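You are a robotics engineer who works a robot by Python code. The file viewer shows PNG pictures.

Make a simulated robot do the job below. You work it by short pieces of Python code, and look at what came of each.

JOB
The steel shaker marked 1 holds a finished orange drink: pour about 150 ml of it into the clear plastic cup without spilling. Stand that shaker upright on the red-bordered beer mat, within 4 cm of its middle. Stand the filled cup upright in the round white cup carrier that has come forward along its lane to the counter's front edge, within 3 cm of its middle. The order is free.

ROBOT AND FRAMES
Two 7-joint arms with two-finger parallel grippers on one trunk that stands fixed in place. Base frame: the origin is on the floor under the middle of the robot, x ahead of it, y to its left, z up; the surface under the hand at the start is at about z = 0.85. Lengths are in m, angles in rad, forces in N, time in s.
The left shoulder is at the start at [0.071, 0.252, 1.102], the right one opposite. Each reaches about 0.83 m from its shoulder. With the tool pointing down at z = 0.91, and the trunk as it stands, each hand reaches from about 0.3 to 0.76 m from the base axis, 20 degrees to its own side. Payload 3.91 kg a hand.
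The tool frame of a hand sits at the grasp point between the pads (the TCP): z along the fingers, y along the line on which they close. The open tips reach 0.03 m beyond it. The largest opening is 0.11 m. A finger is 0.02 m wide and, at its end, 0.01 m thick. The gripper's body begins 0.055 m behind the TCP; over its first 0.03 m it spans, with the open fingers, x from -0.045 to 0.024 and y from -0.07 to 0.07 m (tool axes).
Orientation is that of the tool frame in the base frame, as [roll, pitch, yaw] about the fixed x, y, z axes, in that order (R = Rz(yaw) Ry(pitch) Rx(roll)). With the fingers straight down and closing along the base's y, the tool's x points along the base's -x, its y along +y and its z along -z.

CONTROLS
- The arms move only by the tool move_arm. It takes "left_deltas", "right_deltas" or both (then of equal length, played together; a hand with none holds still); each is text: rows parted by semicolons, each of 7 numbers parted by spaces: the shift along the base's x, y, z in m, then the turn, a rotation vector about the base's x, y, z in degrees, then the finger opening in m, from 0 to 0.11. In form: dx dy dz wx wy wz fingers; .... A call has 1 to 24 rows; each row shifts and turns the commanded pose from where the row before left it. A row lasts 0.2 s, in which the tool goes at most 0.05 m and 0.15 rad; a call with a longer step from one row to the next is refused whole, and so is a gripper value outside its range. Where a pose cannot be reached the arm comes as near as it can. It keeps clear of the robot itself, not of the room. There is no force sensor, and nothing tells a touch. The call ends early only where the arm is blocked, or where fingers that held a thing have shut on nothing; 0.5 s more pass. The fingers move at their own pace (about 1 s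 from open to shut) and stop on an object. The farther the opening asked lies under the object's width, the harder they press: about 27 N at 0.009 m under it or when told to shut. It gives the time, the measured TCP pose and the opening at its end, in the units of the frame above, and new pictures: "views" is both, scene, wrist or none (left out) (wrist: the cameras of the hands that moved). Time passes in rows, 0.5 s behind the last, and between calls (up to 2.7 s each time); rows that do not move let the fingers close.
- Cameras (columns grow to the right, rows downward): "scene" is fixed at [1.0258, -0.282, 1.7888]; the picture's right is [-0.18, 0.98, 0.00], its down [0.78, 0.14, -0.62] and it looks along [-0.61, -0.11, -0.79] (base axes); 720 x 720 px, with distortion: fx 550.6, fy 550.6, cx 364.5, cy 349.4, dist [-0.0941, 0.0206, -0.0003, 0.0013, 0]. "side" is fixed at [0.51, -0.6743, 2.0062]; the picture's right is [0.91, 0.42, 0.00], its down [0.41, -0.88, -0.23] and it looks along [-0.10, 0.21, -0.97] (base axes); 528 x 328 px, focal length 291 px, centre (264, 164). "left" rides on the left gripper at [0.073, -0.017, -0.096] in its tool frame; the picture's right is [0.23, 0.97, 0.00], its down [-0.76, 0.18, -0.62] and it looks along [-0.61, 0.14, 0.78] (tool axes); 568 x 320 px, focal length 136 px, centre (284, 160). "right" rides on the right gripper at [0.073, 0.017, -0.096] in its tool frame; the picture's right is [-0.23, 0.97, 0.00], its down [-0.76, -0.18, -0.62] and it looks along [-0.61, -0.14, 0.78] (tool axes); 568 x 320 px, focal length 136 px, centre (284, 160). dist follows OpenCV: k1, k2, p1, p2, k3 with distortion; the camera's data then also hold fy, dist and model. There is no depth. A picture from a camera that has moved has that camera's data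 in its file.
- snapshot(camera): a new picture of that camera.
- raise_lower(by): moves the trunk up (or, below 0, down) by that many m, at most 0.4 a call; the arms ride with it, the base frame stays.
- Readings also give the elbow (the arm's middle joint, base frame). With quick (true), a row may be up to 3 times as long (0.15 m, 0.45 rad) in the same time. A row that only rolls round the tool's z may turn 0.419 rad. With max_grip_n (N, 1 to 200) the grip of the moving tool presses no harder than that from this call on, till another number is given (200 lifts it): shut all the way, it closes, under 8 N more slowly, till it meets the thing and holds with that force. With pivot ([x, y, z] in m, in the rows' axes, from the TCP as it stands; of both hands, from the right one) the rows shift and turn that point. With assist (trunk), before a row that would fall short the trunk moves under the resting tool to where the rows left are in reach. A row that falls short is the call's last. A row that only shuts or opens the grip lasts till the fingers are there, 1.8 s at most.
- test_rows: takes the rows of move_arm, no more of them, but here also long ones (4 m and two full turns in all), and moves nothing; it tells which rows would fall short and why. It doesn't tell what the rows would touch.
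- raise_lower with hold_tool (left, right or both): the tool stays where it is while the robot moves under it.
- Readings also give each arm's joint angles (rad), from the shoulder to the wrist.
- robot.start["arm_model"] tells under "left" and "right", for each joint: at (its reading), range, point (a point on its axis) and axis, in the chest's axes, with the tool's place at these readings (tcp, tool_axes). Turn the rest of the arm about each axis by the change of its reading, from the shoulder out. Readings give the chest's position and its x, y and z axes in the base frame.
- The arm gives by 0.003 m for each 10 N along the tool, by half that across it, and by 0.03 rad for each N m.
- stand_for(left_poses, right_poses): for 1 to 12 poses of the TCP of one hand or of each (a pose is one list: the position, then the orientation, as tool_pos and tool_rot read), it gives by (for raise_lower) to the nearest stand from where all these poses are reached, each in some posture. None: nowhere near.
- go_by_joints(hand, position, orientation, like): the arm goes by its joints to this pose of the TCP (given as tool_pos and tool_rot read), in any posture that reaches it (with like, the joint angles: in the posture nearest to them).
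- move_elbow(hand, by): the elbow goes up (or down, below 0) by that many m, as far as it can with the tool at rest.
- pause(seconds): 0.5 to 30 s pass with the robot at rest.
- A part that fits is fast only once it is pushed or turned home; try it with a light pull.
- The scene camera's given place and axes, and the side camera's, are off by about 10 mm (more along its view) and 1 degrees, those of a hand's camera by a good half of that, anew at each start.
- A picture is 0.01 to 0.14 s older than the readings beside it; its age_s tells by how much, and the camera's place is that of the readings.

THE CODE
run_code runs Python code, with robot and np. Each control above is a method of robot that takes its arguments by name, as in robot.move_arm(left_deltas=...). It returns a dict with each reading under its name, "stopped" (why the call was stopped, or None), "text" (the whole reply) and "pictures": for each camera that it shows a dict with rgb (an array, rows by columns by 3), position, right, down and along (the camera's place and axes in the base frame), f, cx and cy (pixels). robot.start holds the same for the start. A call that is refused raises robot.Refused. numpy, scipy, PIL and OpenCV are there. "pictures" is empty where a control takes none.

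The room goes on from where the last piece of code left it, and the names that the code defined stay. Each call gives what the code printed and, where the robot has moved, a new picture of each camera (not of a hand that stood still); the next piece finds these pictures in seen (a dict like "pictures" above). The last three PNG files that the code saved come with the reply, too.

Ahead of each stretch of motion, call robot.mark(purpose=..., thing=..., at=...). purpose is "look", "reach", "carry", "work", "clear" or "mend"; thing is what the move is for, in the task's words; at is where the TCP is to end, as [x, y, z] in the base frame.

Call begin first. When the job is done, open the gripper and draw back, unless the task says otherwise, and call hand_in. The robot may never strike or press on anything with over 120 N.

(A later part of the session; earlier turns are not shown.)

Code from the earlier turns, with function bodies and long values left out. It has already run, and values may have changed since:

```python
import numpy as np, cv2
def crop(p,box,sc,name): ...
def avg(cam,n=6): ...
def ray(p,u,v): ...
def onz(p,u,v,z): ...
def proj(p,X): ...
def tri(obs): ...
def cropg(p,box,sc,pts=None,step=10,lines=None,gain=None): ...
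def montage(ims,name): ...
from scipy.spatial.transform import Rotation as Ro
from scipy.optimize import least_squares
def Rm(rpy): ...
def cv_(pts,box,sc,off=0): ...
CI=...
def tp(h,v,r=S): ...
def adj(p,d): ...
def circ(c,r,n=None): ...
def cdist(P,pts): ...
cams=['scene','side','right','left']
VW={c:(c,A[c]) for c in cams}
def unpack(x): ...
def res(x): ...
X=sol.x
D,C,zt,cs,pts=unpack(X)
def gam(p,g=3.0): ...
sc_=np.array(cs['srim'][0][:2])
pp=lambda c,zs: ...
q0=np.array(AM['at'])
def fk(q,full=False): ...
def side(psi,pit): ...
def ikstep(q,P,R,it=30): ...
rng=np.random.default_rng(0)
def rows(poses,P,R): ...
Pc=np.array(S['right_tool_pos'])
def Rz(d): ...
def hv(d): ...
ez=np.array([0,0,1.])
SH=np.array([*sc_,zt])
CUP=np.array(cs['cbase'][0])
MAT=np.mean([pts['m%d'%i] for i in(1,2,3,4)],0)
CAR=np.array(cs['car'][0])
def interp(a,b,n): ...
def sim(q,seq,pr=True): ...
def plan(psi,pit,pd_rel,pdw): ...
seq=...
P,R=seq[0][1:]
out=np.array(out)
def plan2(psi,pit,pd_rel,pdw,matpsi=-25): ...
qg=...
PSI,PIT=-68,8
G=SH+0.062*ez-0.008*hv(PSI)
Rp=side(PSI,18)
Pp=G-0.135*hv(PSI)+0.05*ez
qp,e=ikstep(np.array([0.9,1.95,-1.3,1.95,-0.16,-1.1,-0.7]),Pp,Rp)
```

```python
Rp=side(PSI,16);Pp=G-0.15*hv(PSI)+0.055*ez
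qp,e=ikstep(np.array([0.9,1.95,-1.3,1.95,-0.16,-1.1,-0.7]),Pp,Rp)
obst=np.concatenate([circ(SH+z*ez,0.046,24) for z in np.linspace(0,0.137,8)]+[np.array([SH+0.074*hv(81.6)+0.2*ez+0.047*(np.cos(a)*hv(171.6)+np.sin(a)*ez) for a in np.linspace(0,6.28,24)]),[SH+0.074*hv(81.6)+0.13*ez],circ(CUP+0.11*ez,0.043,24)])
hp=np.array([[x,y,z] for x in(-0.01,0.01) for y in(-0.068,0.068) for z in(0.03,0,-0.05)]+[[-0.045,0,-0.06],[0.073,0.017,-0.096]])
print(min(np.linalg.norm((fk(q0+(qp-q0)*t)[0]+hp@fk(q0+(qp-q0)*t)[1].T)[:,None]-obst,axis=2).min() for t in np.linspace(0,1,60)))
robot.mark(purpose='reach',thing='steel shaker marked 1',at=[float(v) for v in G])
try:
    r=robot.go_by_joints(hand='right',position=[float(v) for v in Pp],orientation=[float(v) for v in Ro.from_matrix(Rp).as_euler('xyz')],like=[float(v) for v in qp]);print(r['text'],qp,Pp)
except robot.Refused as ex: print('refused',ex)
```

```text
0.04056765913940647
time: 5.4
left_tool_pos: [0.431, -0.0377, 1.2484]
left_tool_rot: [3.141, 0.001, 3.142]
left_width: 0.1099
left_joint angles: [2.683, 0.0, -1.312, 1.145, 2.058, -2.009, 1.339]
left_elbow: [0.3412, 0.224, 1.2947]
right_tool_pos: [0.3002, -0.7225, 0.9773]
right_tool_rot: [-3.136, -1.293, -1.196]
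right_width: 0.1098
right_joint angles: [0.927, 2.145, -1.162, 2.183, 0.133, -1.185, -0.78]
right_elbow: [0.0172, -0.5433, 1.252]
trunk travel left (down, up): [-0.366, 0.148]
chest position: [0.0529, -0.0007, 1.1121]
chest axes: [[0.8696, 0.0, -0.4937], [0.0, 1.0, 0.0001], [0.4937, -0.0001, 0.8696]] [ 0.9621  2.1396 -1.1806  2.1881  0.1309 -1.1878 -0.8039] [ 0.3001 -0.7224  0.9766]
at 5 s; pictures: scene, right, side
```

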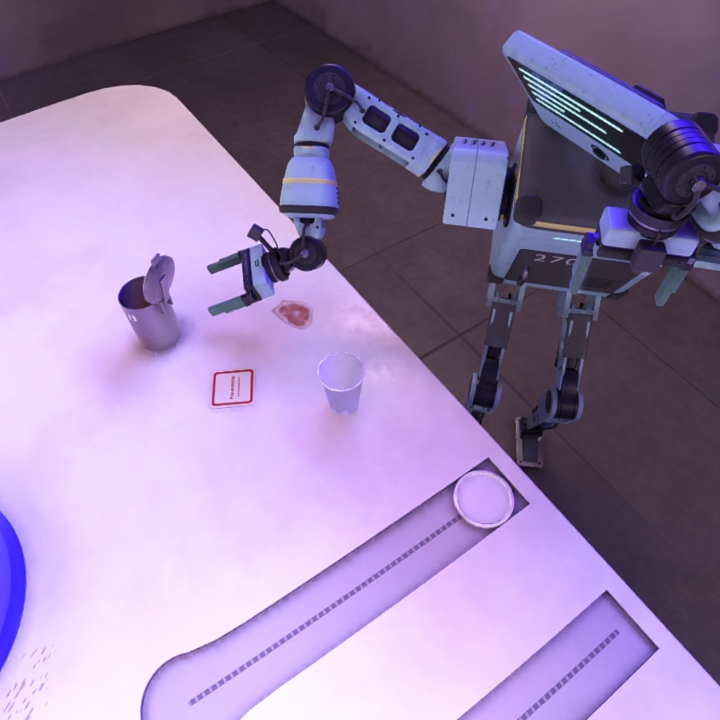

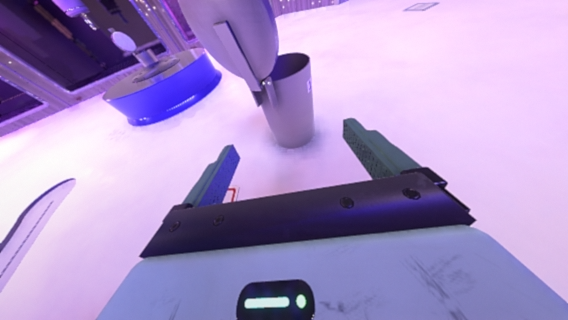

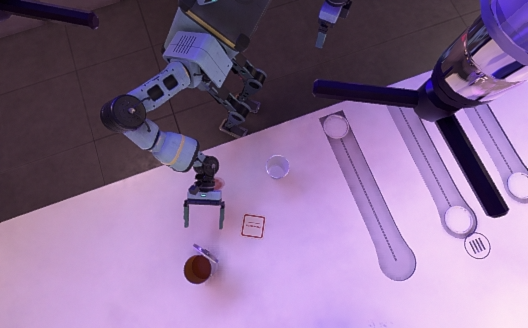

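```python
R1=r
B={c:avg(c,4) for c in ['scene','side','right']}
Cb={c:adj(B[c],D[c]) for c in B}
model=np.concatenate([circ(*cs['srim'],40),circ(*cs['sbase'],40)])
tips=np.array([tp('right',[x,y,0.03],r) for x in(-0.01,0.01) for y in(-0.065,-0.055,0.055,0.065)])
montage([cropg(B['right'],(210,20,360,165),8,proj(Cb['right'],np.r_[model,tips]))],'a.png')
montage([cropg(B['scene'],(195,210,335,330),8,proj(Cb['scene'],tips))],'b.png')
montage([cropg(B['side'],(165,145,255,250),10,proj(Cb['side'],tips))],'c.png')
```

```text
scene 0.5719506479913324
side 0.603097501988182
right 3.328708724325906
at 5 s; pictures: a.png, b.png, c.png
```

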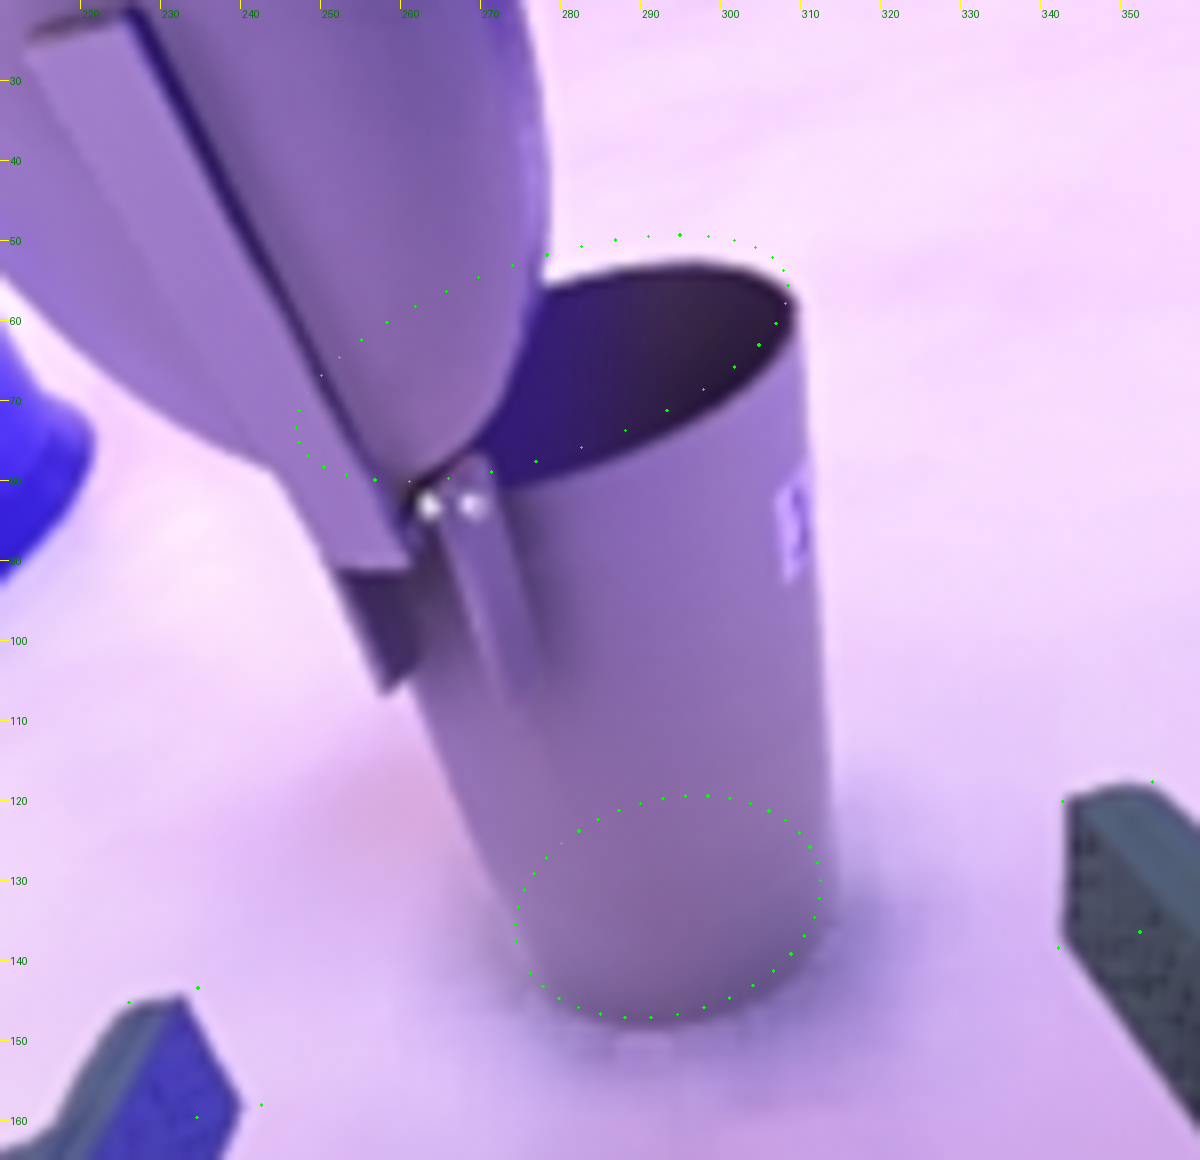

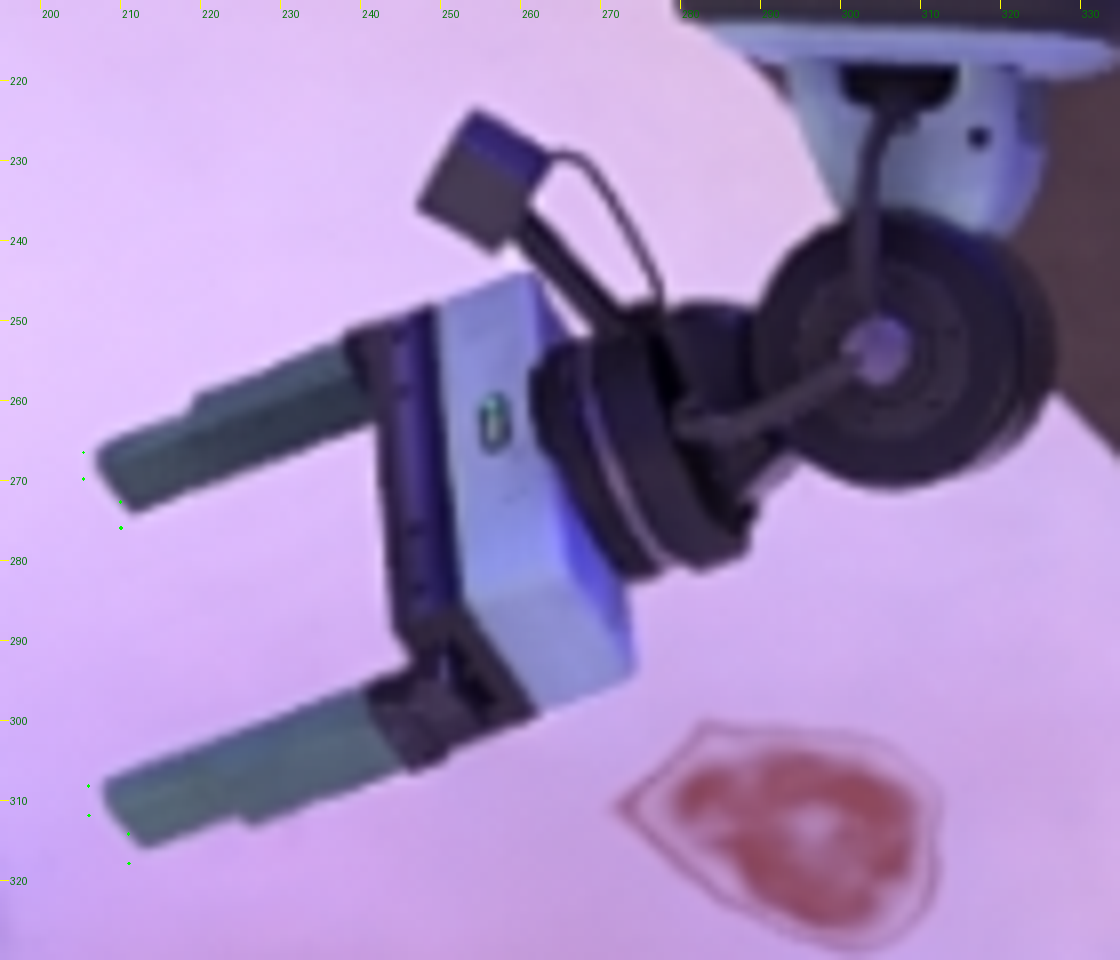

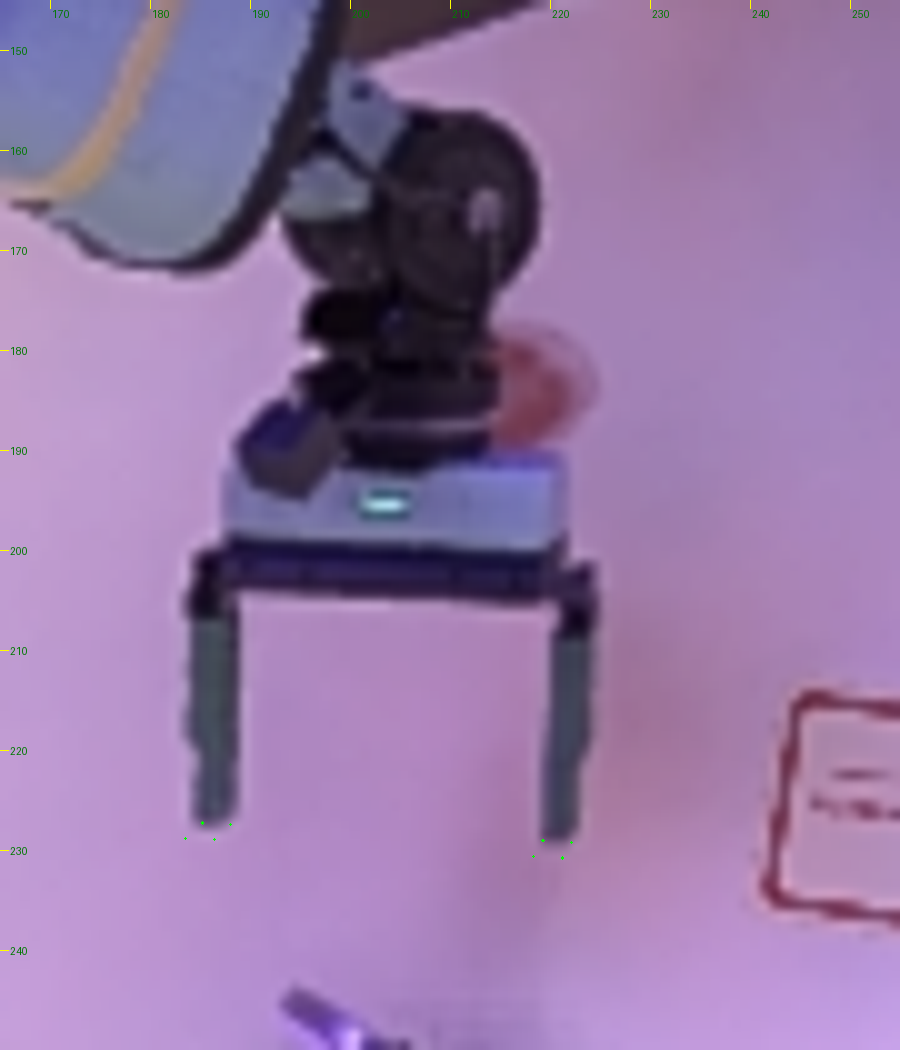

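```python
VW['r1']=('right',B['right'])
CI['srim']['r1']=cv_([(550,287),(620,269),(700,261),(760,272),(795,305),(775,355),(720,402),(640,447),(560,478),(510,488)],(210,20),8)
CI['sbase']['r1']=cv_([(530,970),(570,1010),(640,1029),(710,1018),(780,985),(825,930)],(210,20),8)
FT=[('r1',R1,(1,-0.055),(232.9,144.4)),('r1',R1,(-1,-0.055),(240.4,158.3)),('r1',R1,(1,0.055),(343.3,119.8)),('r1',R1,(-1,0.055),(342.9,137.3))]
for s,uv in zip([(1,.063),(1,.055),(-1,.055),(1,-.055),(1,-.063),(-1,-.063)],cv_([(97,448),(96,468),(133,516),(104,780),(104,802),(143,850)],(195,210),8)): FT.append(('scene',R1,s,uv))
for s,uv in zip([(.5,.059),(.5,-.059)],cv_([(209,825),(556,841)],(165,145),10)): FT.append(('side',R1,s,uv))
SIL={'r1':cv_([(425,720),(470,825),(505,905),(803,400),(815,590),(830,790)],(210,20),8),
     'scene':cv_([(190,605),(270,740),(330,835),(590,605),(625,700)],(100,235),8),
     'right':cv_([(240,343),(420,250),(560,180),(720,475),(800,412)],(100,115),12)}
def hull(P):
    h=cv2.convexHull(P.astype(np.float32),returnPoints=False)[:,0];return P[np.r_[h,h[0]]]
def res2(x):
    r=list(res(x));D,C,zt,cs,pts=unpack(x);tz,tw=x[-2:]
    r+=[(tz-0.029)/0.002,(tw-0.01)/0.001]
    for c,rr,s,uv in FT: r+=list((proj(C[c],tp('right',[s[0]*tw,s[1],tz],rr))[0]-uv)/0.5)
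    for c,uv in SIL.items(): r+=list(cdist(hull(proj(C[c],np.r_[circ(*cs['srim']),circ(*cs['sbase'])])),np.array(uv))/0.6)
    return np.array(r)
sol=least_squares(res2,np.r_[X,0.029,0.01],x_scale=0.01,loss='soft_l1');X2=sol.x
D,C,zt,cs,pts=unpack(X2);sd=np.sqrt(np.diag(np.linalg.inv(sol.jac.T@sol.jac)))
print(np.sqrt((res2(X2)**2).mean()),D,zt,X2[25:39],sd[24:39],X2[-2:],sep='\n');print(np.round(res2(X2)[-42:],1))
SH=np.array(cs['sbase'][0]);CUP=np.array(cs['cbase'][0]);MAT=np.mean([pts['m%d'%i] for i in(1,2,3,4)],0);CAR=np.array(cs['car'][0]);print(SH,CUP,MAT,CAR)
lq=np.array(cv_([(335,152),(290,205),(255,265),(250,340),(262,420),(310,485),(380,538),(440,557),(485,558)],(178,248),18))
for rr in (0.041,0.042,0.043):
    s=least_squares(lambda x:cdist(proj(C['side'],circ(SH+x[0]*ez,rr)),lq),[0.04]);print(rr,s.x,s.cost)
```

```text
0.5800388705988051
{'scene': array([ 0.0023, -0.0097,  0.0155, -0.0119, -0.0117, -0.0015]), 'side': array([-0.0001, -0.0014,  0.0002,  0.0022, -0.0012,  0.0027]), 'right': array([-0.0019,  0.0027,  0.0059,  0.0159, -0.0047,  0.0078]), 'left': array([-0.0006, -0.0048, -0.0051,  0.0009, -0.0095, -0.0027])}
0.8543636539099143
[ 0.3574 -0.8717  0.137   0.0455  0.0444  0.4549 -0.4378  0.1115  0.0423  0.0281  0.6014 -0.1533 -0.0026  0.0543]
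[0.0012 0.0009 0.0015 0.001  0.0003 0.0006 0.0009 0.0008 0.0011 0.0003 0.0006 0.0016 0.0011 0.0019 0.0004]
[0.0267 0.0093]
[-1.1 -0.7 -0.1 -0.3  0.2 -0.  -0.   0.2 -0.1  0.6 -0.1  0.2  0.2  0.5 -0.4 -0.1 -0.3 -0.8 -0.2 -0.3 -0.7 -1.2  0.9 -0.4 -0.7 -0.  -0.3 -0.   0.3 -0.  -0.1
 -0.7 -0.8  0.5  2.1 -0.3  0.4 -0.6 -0.4  0.1 -1.2 -1.4]
[ 0.3574 -0.8717  0.8544] [ 0.4549 -0.4378  0.8544] [ 0.4597 -0.6671  0.8564] [ 0.6014 -0.1533  0.8518]
0.041 [0.0496] 0.7206566079018758
0.042 [0.0448] 0.4948294860176491
0.043 [0.04] 0.35203711850414937
at 5 s; pictures: none, as the robot has not moved
```

```python
def cur(): return np.array(r['right_tool_pos']),Rm(r['right_tool_rot'])
def slerp(Ra,Rb,t): return Ro.from_rotvec(Ro.from_matrix(Rb@Ra.T).as_rotvec()*t).as_matrix()@Ra
def ss(t): return t*t*(3-2*t)
def bez(ps,t):
    ps=[np.array(p,float) for p in ps]
    while len(ps)>1: ps=[a+(b-a)*t for a,b in zip(ps,ps[1:])]
    return ps[0]
def go(poses,test=True,**kw):
    global r
    s=rows(poses,*cur())
    if test:
        t=robot.test_rows(right_deltas=s)
        if 'would fall short' in t['text']: print('NOT MOVED',t['text']);return False
    r=robot.move_arm(right_deltas=s,**kw);P,R=cur()
    print('t',r['time'],'stopped',r['stopped'],'pos',P,'err',P-poses[-1][0],np.degrees(Ro.from_matrix(R@poses[-1][1].T).as_rotvec()),'w',r['right_width'],'q',r['right_joint angles'],'el',r['right_elbow'])
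    return r['stopped'] is None
Rg=side(PSI,PIT);G=SH+0.064*ez-0.008*hv(PSI)
P,R=cur();n=10
go([(bez([P,G-0.10*hv(PSI)+0.005*ez,G-0.06*hv(PSI),G],ss(t)),slerp(R,Rg,ss(min(1,t*1.5))),0.11) for t in np.arange(1,n+1)/n])
B={c:avg(c,3) for c in ['scene','side','right']}
Cb={c:adj(B[c],D[c]) for c in B}
model=np.concatenate([circ(*cs['srim'],40),circ(*cs['sbase'],40)])
montage([cropg(B['right'],(130,0,430,220),4,proj(Cb['right'],model))],'a.png')
montage([cropg(B['scene'],(105,240,245,370),6,proj(Cb['scene'],model)),cropg(B['side'],(165,205,245,295),9,proj(Cb['side'],model))],'b.png')
```

```text
t 7.7 stopped None pos [ 0.3571 -0.8647  0.9184] err [ 0.0027 -0.0004  0.    ] [0.1321 0.0047 0.1353] w 0.1098 q [0.864, 1.761, -1.112, 1.487, -0.101, -0.942, -0.766] el [0.07, -0.5822, 1.1424]
scene 0.5091299876061626
side 0.5374706933862908
right 4.68670477306696
at 8 s; pictures: scene, right, side, a.png, b.png
```

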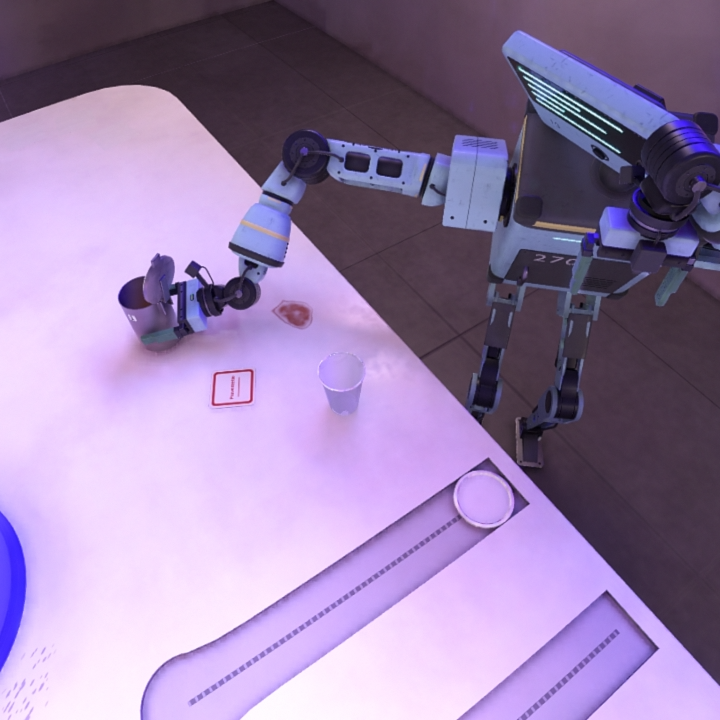

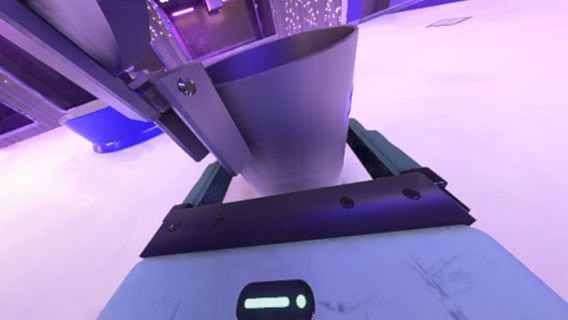

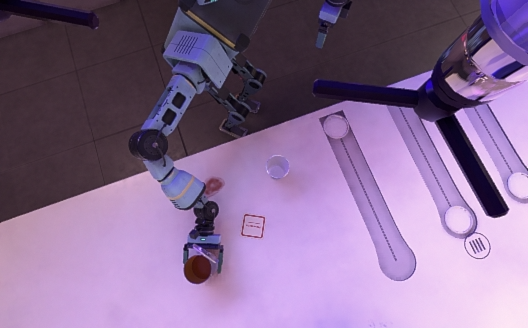

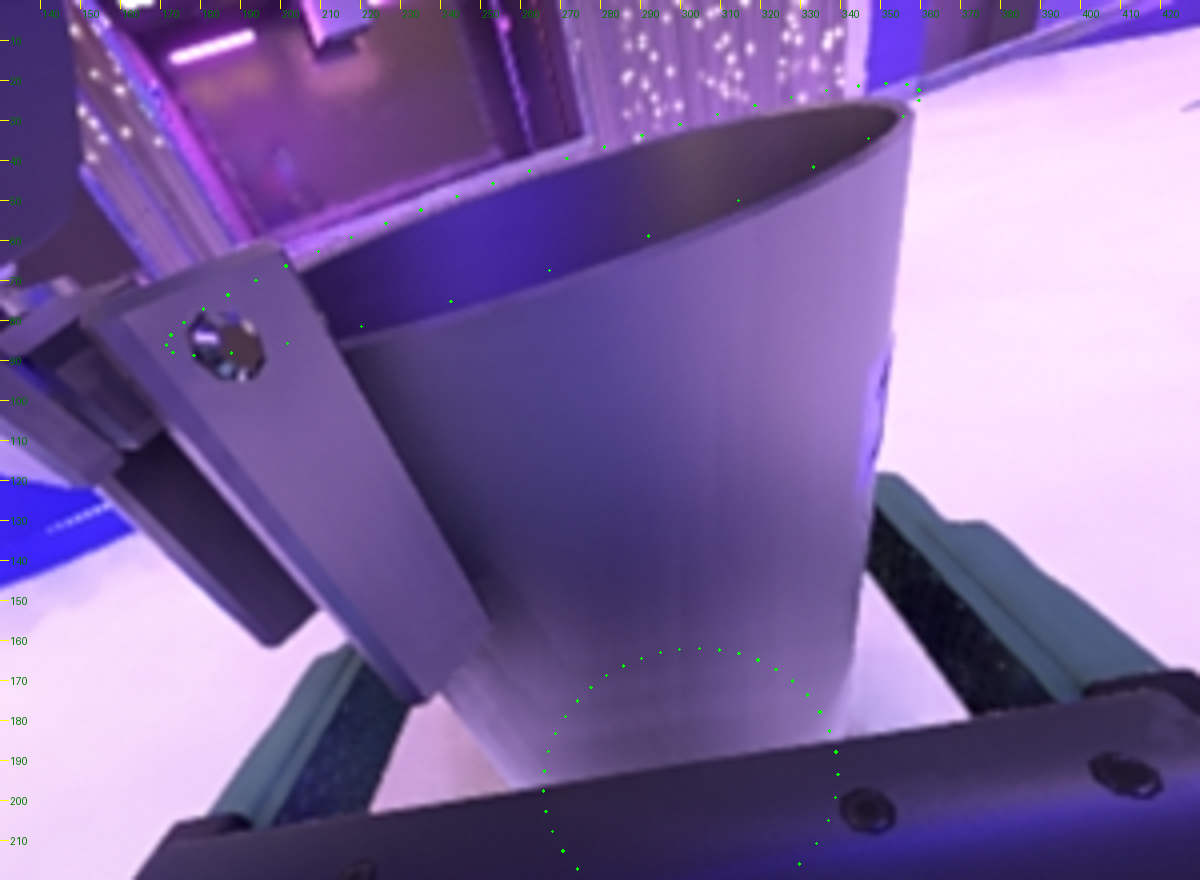

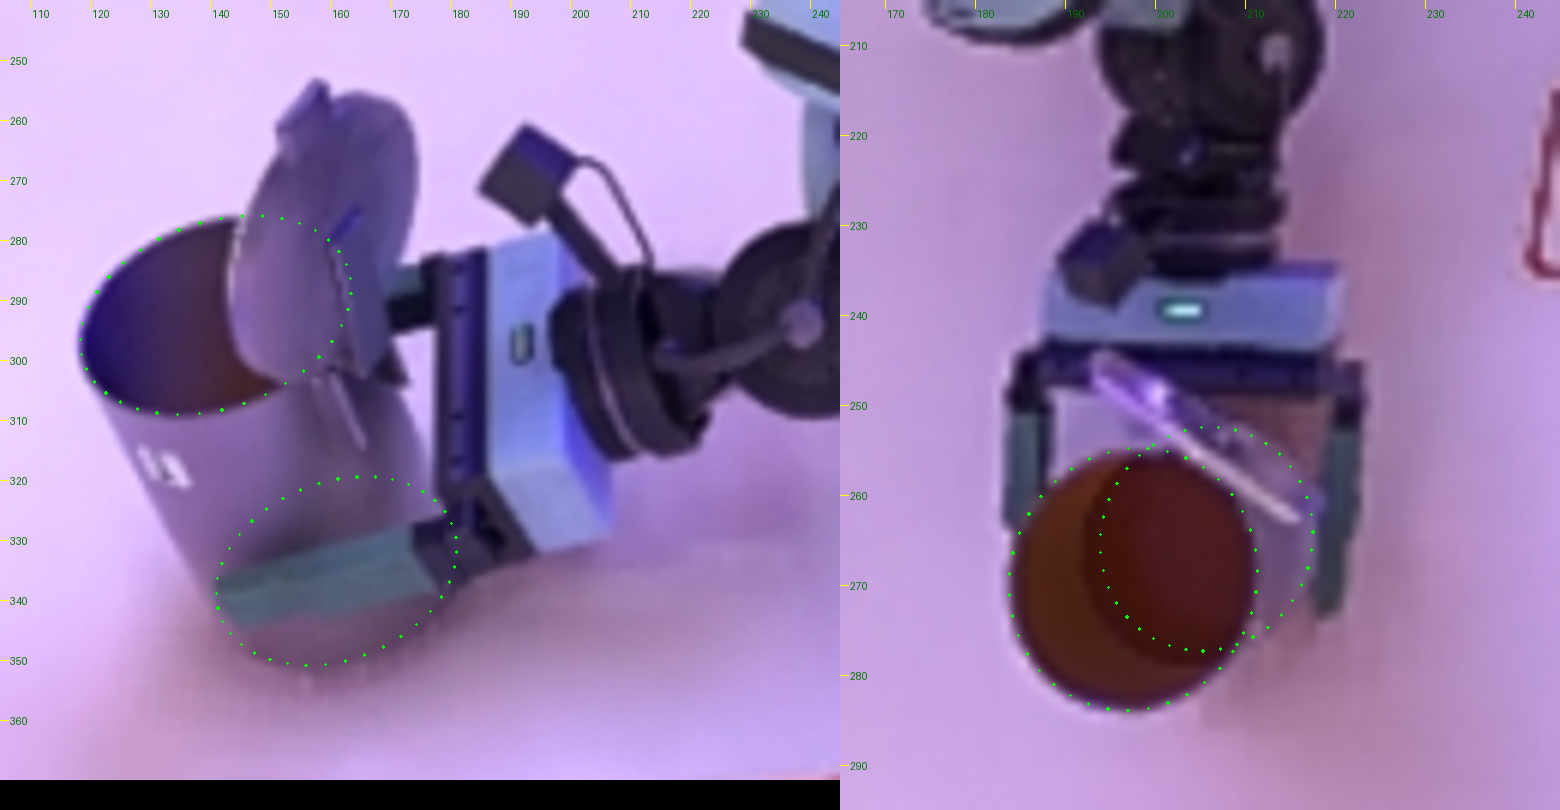

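```python
R2=r;B2=B;print(r['chest position'],r['chest axes'])
VW['r2']=('right',B['right'])
CI['srim']['r2']=cv_([(360,348),(450,328),(550,298),(700,243),(800,198),(880,152),(913,113),(890,98),(800,105),(700,130),(600,158),(500,192),(400,230),(320,264)],(130,0),4)
SIL['r2']=cv_([(907,190),(898,290),(868,550),(856,640),(843,720),(470,730),(510,775)],(130,0),4)
sol=least_squares(res2,X2,x_scale=0.01,loss='soft_l1');X2=sol.x
D,C,zt,cs,pts=unpack(X2)
print(np.sqrt((res2(X2)**2).mean()),D,zt,X2[25:39],X2[-2:],sep='\n')
SH=np.array(cs['sbase'][0]);CUP=np.array(cs['cbase'][0]);MAT=np.mean([pts['m%d'%i] for i in(1,2,3,4)],0);CAR=np.array(cs['car'][0])
inn=np.array(cv_([(360,338),(550,288),(700,235),(800,188),(870,148),(897,118)],(130,0),4))
print('r_in',least_squares(lambda x:cdist(proj(C['r2'],circ(cs['srim'][0],x[0])),inn),[0.043]).x)
P,R=cur();off=(SH+0.064*ez-P)@R;print('offset in tool',off)
if abs(off[1])<0.006:
    Pn=P+off[1]*R[:,1]
    go([(Pn,R,0.10),(Pn,R,0.0)],views='wrist')
```

```text
[0.053, -0.0006, 1.112] [[0.8696, 0.0, -0.4938], [0.0, 1.0, 0.0], [0.4938, 0.0, 0.8696]]
0.6103718945422618
{'scene': array([ 0.0015, -0.0102,  0.0131, -0.0132, -0.0113, -0.0013]), 'side': array([-0.0008, -0.0013, -0.0019,  0.0014, -0.0002,  0.0025]), 'right': array([-0.0018,  0.0014,  0.0062,  0.0116, -0.0054,  0.0098]), 'left': array([-0.0006, -0.0039, -0.0051,  0.001 , -0.0088, -0.0025])}
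0.8532251002445796
[ 0.3578 -0.8735  0.1369  0.0455  0.0448  0.4558 -0.4383  0.1121  0.0424  0.028   0.6027 -0.1531 -0.0024  0.0545]
[0.0279 0.0093]
r_in [0.0436]
offset in tool [0.     0.0027 0.0085]
t 9.3 stopped None pos [ 0.3524 -0.8649  0.9176] err [-0.0022  0.0008 -0.0008] [0.0592 0.0062 0.1134] w 0.0928 q [0.86, 1.766, -1.121, 1.491, -0.105, -0.941, -0.752] el [0.069, -0.5825, 1.144]
at 9 s; pictures: scene, right, side
```

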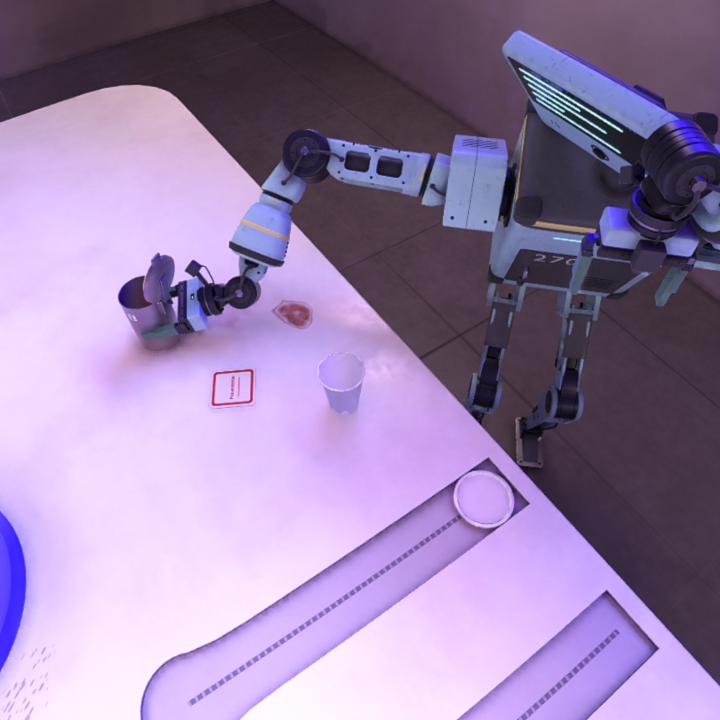

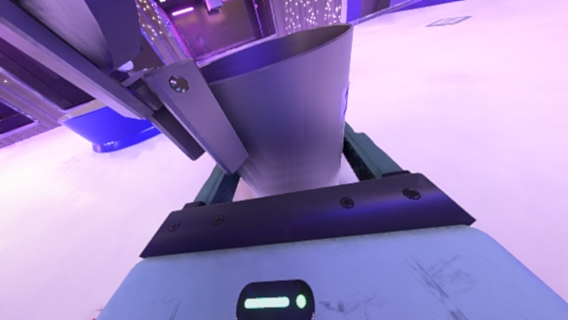

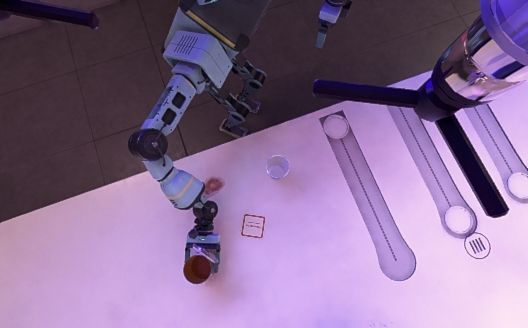

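```python
R3=r;B3={c:avg(c,3) for c in ['scene','side','right']}
P,R=cur()
off=(SH-P)@R;print(off);off[1]=0
SB_t=off.copy()           # shaker base centre in tool frame
SR_t=R.T@Rz(81.6)         # shaker axes (x to hinge) in tool frame
HS,RO,RI=0.137,0.046,0.044
def Vret(th,R_=RI,H=0.134):
    x=np.linspace(-R_,R_,2001);h=np.clip(H-(R_-x)*np.tan(np.radians(th)),0,H);return np.trapezoid(2*np.sqrt(R_**2-x**2)*h,x)*1e6
print([(t,round(Vret(t))) for t in range(56,88,2)])
for rr in (0.043,0.044):
    s=least_squares(lambda x:cdist(proj(C['side'],circ(SH+x[0]*ez,rr)),lq),[0.04]);print(rr,s.x,np.pi*rr*rr*(s.x-0.003)*1e6)
PDW,PDR=72,-82
lip_s=HS*ez+0.045*hv(PDR);lip_t=SB_t+SR_t@lip_s
def Rtool(pdw,th): return Ro.from_rotvec(np.radians(th)*hv(pdw+90)).as_matrix()@Rz(pdw-PDR)@SR_t.T
HC=0.112
def pourpose(th):
    hh=np.interp(th,[50,60,70,80,90],[0.040,0.031,0.023,0.019,0.018]);bk=np.interp(th,[50,60,68,90],[0.026,0.019,0.016,0.016])
    Rt=Rtool(PDW,th);return CUP+(HC+hh)*ez-bk*hv(PDW)-Rt@lip_t,Rt
def boxp(lo,hi,n=5): return np.array(np.meshgrid(*[np.linspace(a,b,n) for a,b in zip(lo,hi)])).reshape(3,-1).T
shk=np.concatenate([circ([0,0,z],RO,37) for z in np.linspace(0,HS,20)]+[np.array([[x,0.048*np.cos(a),0.2+0.048*np.sin(a)] for a in np.linspace(0,6.28,30) for x in(.058,.076)]),boxp([.045,-.018,.1],[.076,.018,.15])])
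cloud=np.concatenate([SB_t+shk@SR_t.T,boxp([-.01,-.062,-.055],[.01,-.046,.03]),boxp([-.01,.046,-.055],[.01,.062,.03]),boxp([-.045,-.07,-.1],[.024,.07,-.055]),boxp([.06,0,-.13],[.1,.04,-.09]),boxp([-.05,-.05,-.24],[.05,.05,-.1])])
def cupclear(W,c=None):
    c=CUP if c is None else c
    d=W-c;rho=np.linalg.norm(d[:,:2],axis=1);z=d[:,2];rc=0.028+0.0145*np.clip(z,0,HC)/HC
    return np.hypot(np.maximum(rho-rc,0),np.maximum(z-HC,0)).min()
def seg(t,a,b): return ss(np.clip((t-a)/(b-a),0,1))
Pe,Re=pourpose(58);n=24;path=[]
for t in np.arange(1,n+1)/n:
    p=bez([P,P+0.09*ez,Pe-0.16*hv(PDW+15)+0.0*ez,Pe],ss(t))
    path.append((p,Rtool(81.6+PDR+(PDW-81.6-PDR)*seg(t,0.1,0.85),58*seg(t,0.38,1)),0.0))
q=np.array(r['right_joint angles']);pp_,rp_=P,R
ext=[(*pourpose(t),0.0) for t in(64,70,76,80,84)]
for p,Rr,w in path+ext:
    W=p+cloud@Rr.T;q,e=ikstep(q,p,Rr)
    print(p,'step %.3f %.3f cup %.3f tab %.3f'%(np.linalg.norm(p-pp_),Ro.from_matrix(Rr@rp_.T).magnitude(),cupclear(W),W[:,2].min()-zt),np.round(q,2),round(e,3));pp_,rp_=p,Rr
print(robot.test_rows(right_deltas=rows(path[1::2]+ext,P,R))['text'])
```

```text
scene 0.5092067382292489
side 0.5377815587697785
right 6.831135652613691
[-0.0623 -0.0016  0.0191]
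[(56, 418), (58, 387), (60, 355), (62, 322), (64, 290), (66, 258), (68, 228), (70, 199), (72, 170), (74, 144), (76, 118), (78, 94), (80, 72), (82, 52), (84, 34), (86, 19)]
0.043 [0.0395] [211.7953]
0.044 [0.0346] [192.2056]
[ 0.3524 -0.8649  0.919 ] step 0.001 0.000 cup 0.198 tab 0.001 [ 0.86  1.77 -1.12  1.5  -0.1  -0.94 -0.75] 0.0
[ 0.3525 -0.8647  0.9228] step 0.004 0.000 cup 0.197 tab 0.005 [ 0.86  1.78 -1.12  1.5  -0.1  -0.94 -0.75] 0.0
[ 0.3527 -0.864   0.9287] step 0.006 0.004 cup 0.196 tab 0.011 [ 0.86  1.79 -1.12  1.52 -0.09 -0.94 -0.76] 0.0
[ 0.3532 -0.8622  0.9361] step 0.008 0.024 cup 0.199 tab 0.018 [ 0.87  1.82 -1.12  1.53 -0.11 -0.92 -0.75] 0.0
[ 0.3543 -0.8588  0.9444] step 0.009 0.043 cup 0.204 tab 0.027 [ 0.87  1.85 -1.14  1.56 -0.14 -0.88 -0.71] 0.0
[ 0.3559 -0.8533  0.9531] step 0.010 0.060 cup 0.210 tab 0.036 [ 0.88  1.89 -1.16  1.59 -0.2  -0.84 -0.66] 0.0
[ 0.3583 -0.8452  0.9618] step 0.012 0.074 cup 0.219 tab 0.044 [ 0.89  1.93 -1.18  1.62 -0.29 -0.8  -0.6 ] 0.0
[ 0.3614 -0.8343  0.9699] step 0.014 0.085 cup 0.230 tab 0.052 [ 0.92  1.96 -1.22  1.65 -0.4  -0.75 -0.52] 0.0
[ 0.3652 -0.8203  0.9773] step 0.016 0.094 cup 0.240 tab 0.060 [ 0.96  1.99 -1.25  1.68 -0.53 -0.7  -0.44] 0.0
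[ 0.3697 -0.8033  0.9837] step 0.019 0.101 cup 0.231 tab 0.066 [ 1.    2.02 -1.29  1.71 -0.67 -0.66 -0.36] 0.0
[ 0.3746 -0.7835  0.9889] step 0.021 0.110 cup 0.221 tab 0.069 [ 1.03  2.05 -1.3   1.75 -0.82 -0.61 -0.3 ] 0.0
[ 0.3799 -0.7614  0.9931] step 0.023 0.119 cup 0.210 tab 0.071 [ 1.05  2.08 -1.31  1.78 -0.95 -0.57 -0.26] 0.0
[ 0.3853 -0.7374  0.9962] step 0.025 0.126 cup 0.193 tab 0.071 [ 1.06  2.11 -1.3   1.83 -1.08 -0.52 -0.24] 0.0
[ 0.3905 -0.7122  0.9983] step 0.026 0.131 cup 0.174 tab 0.070 [ 1.06  2.13 -1.29  1.87 -1.18 -0.49 -0.25] 0.0
[ 0.3954 -0.6864  0.9997] step 0.026 0.132 cup 0.153 tab 0.069 [ 1.04  2.16 -1.26  1.92 -1.25 -0.46 -0.29] 0.0
[ 0.3999 -0.6608  1.0006] step 0.026 0.130 cup 0.127 tab 0.068 [ 1.01  2.18 -1.22  1.98 -1.28 -0.44 -0.38] 0.0
[ 0.4037 -0.636   1.001 ] step 0.025 0.124 cup 0.103 tab 0.067 [ 0.97  2.21 -1.18  2.04 -1.25 -0.43 -0.5 ] 0.0
[ 0.4069 -0.6128  1.0011] step 0.023 0.115 cup 0.082 tab 0.066 [ 0.91  2.24 -1.13  2.1  -1.18 -0.44 -0.66] 0.0
[ 0.4093 -0.5918  1.0011] step 0.021 0.103 cup 0.062 tab 0.067 [ 0.83  2.28 -1.07  2.16 -1.07 -0.48 -0.83] 0.0
[ 0.4111 -0.5736  1.0011] step 0.018 0.088 cup 0.044 tab 0.068 [ 0.74  2.32 -1.01  2.22 -0.95 -0.54 -0.98] 0.0
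[ 0.4124 -0.5587  1.0011] step 0.015 0.073 cup 0.031 tab 0.069 [ 0.65  2.37 -0.95  2.28 -0.83 -0.61 -1.1 ] 0.0
[ 0.4131 -0.5475  1.001 ] step 0.011 0.057 cup 0.022 tab 0.070 [ 0.58  2.41 -0.91  2.32 -0.75 -0.66 -1.18] 0.0
[ 0.4136 -0.5405  1.001 ] step 0.007 0.037 cup 0.017 tab 0.071 [ 0.54  2.43 -0.88  2.35 -0.7  -0.7  -1.22] 0.0
[ 0.4137 -0.5381  1.001 ] step 0.002 0.013 cup 0.015 tab 0.071 [ 0.53  2.44 -0.87  2.36 -0.69 -0.71 -1.24] 0.0
[ 0.4148 -0.5346  1.0052] step 0.006 0.105 cup 0.013 tab 0.079 [ 0.46  2.51 -0.83  2.38 -0.61 -0.76 -1.32] 0.0
[ 0.4158 -0.5315  1.0094] step 0.005 0.105 cup 0.012 tab 0.087 [ 0.41  2.57 -0.8   2.4  -0.54 -0.8  -1.41] 0.0
[ 0.4167 -0.5289  1.0157] step 0.007 0.105 cup 0.013 tab 0.093 [ 0.43  2.57 -0.77  2.43 -0.41 -0.79 -1.6 ] 0.001
[ 0.4174 -0.5268  1.0198] step 0.005 0.070 cup 0.013 tab 0.097 [ 0.45  2.57 -0.74  2.44 -0.33 -0.8  -1.73] 0.001
[ 0.4182 -0.5242  1.0249] step 0.006 0.070 cup 0.015 tab 0.102 [ 0.46  2.57 -0.71  2.45 -0.25 -0.81 -1.86] 0.0
every row is in reach
at 9 s; pictures: scene, side
```

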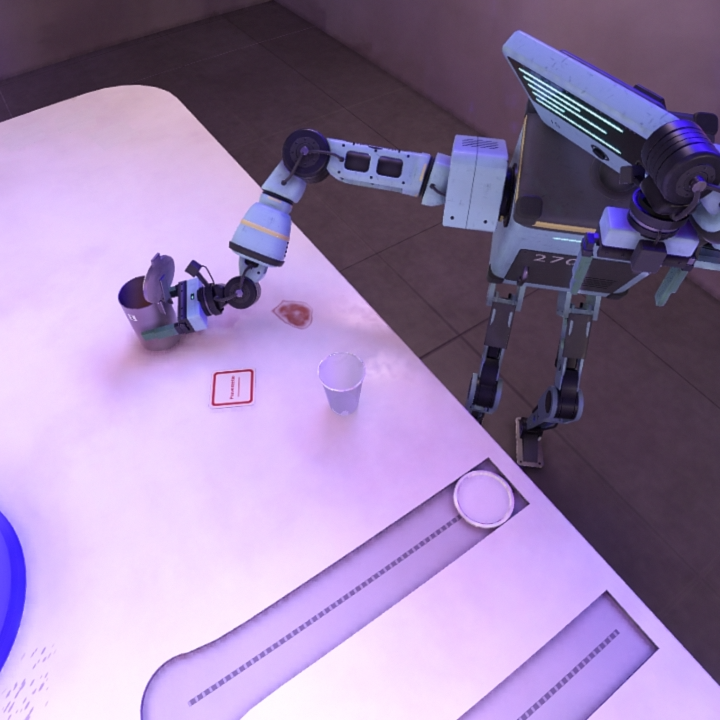

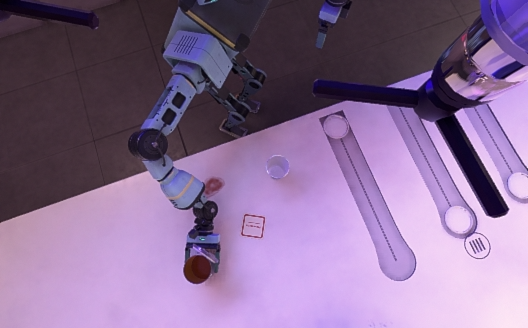

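```python
Pe,Re=pourpose(50);Pe=Pe+0.006*ez;path=[]
for t in np.arange(1,n+1)/n:
    p=bez([P,P+0.10*ez,Pe-0.16*hv(PDW+15),Pe],ss(t))
    path.append((p,Rtool(81.6+PDR+(PDW-81.6-PDR)*seg(t,0.1,0.88),50*seg(t,0.38,1)),0.0))
robot.mark(purpose='carry',thing='steel shaker marked 1, to the clear plastic cup',at=[float(v) for v in Pe])
go(path)
def shmodel():
    P,R=cur();return P+(SB_t+np.r_[circ([0,0,HS],0.0458,40),circ([0,0,0],0.0458,40)]@SR_t.T)@R.T
def look(n=3,extra=None):
    global B,Cb
    B={c:avg(c,n) for c in cams};Cb={c:adj(B[c],D[c]) for c in B}
    m=np.r_[shmodel(),circ(*cs['crim'],40),circ(*cs['cbase'],30)]
    if extra is not None: m=np.r_[m,extra]
    montage([cropg(B['right'],(0,0,420,260),4,proj(Cb['right'],m))],'a.png')
    montage([cropg(B['scene'],(235,285,385,425),6,proj(Cb['scene'],m)),cropg(B['side'],(215,130,305,220),9,proj(Cb['side'],m))],'b.png')
    montage([cropg(B['left'],(0,0,180,120),8,proj(Cb['left'],m))],'c.png')
look()
```

```text
t 14.6 stopped None pos [ 0.4114 -0.543   1.0012] err [-0.0007 -0.     -0.0008] [-0.0386  0.2112  0.2416] w 0.0928 q [0.658, 2.379, -0.944, 2.32, -0.805, -0.614, -1.103] el [0.0569, -0.5007, 1.3258]
scene 0.5085671559992704
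side 0.5386599352671831
right 2.85027930449351
left 4.801591684059914
at 15 s; pictures: scene, right, side, a.png, b.png, c.png
```

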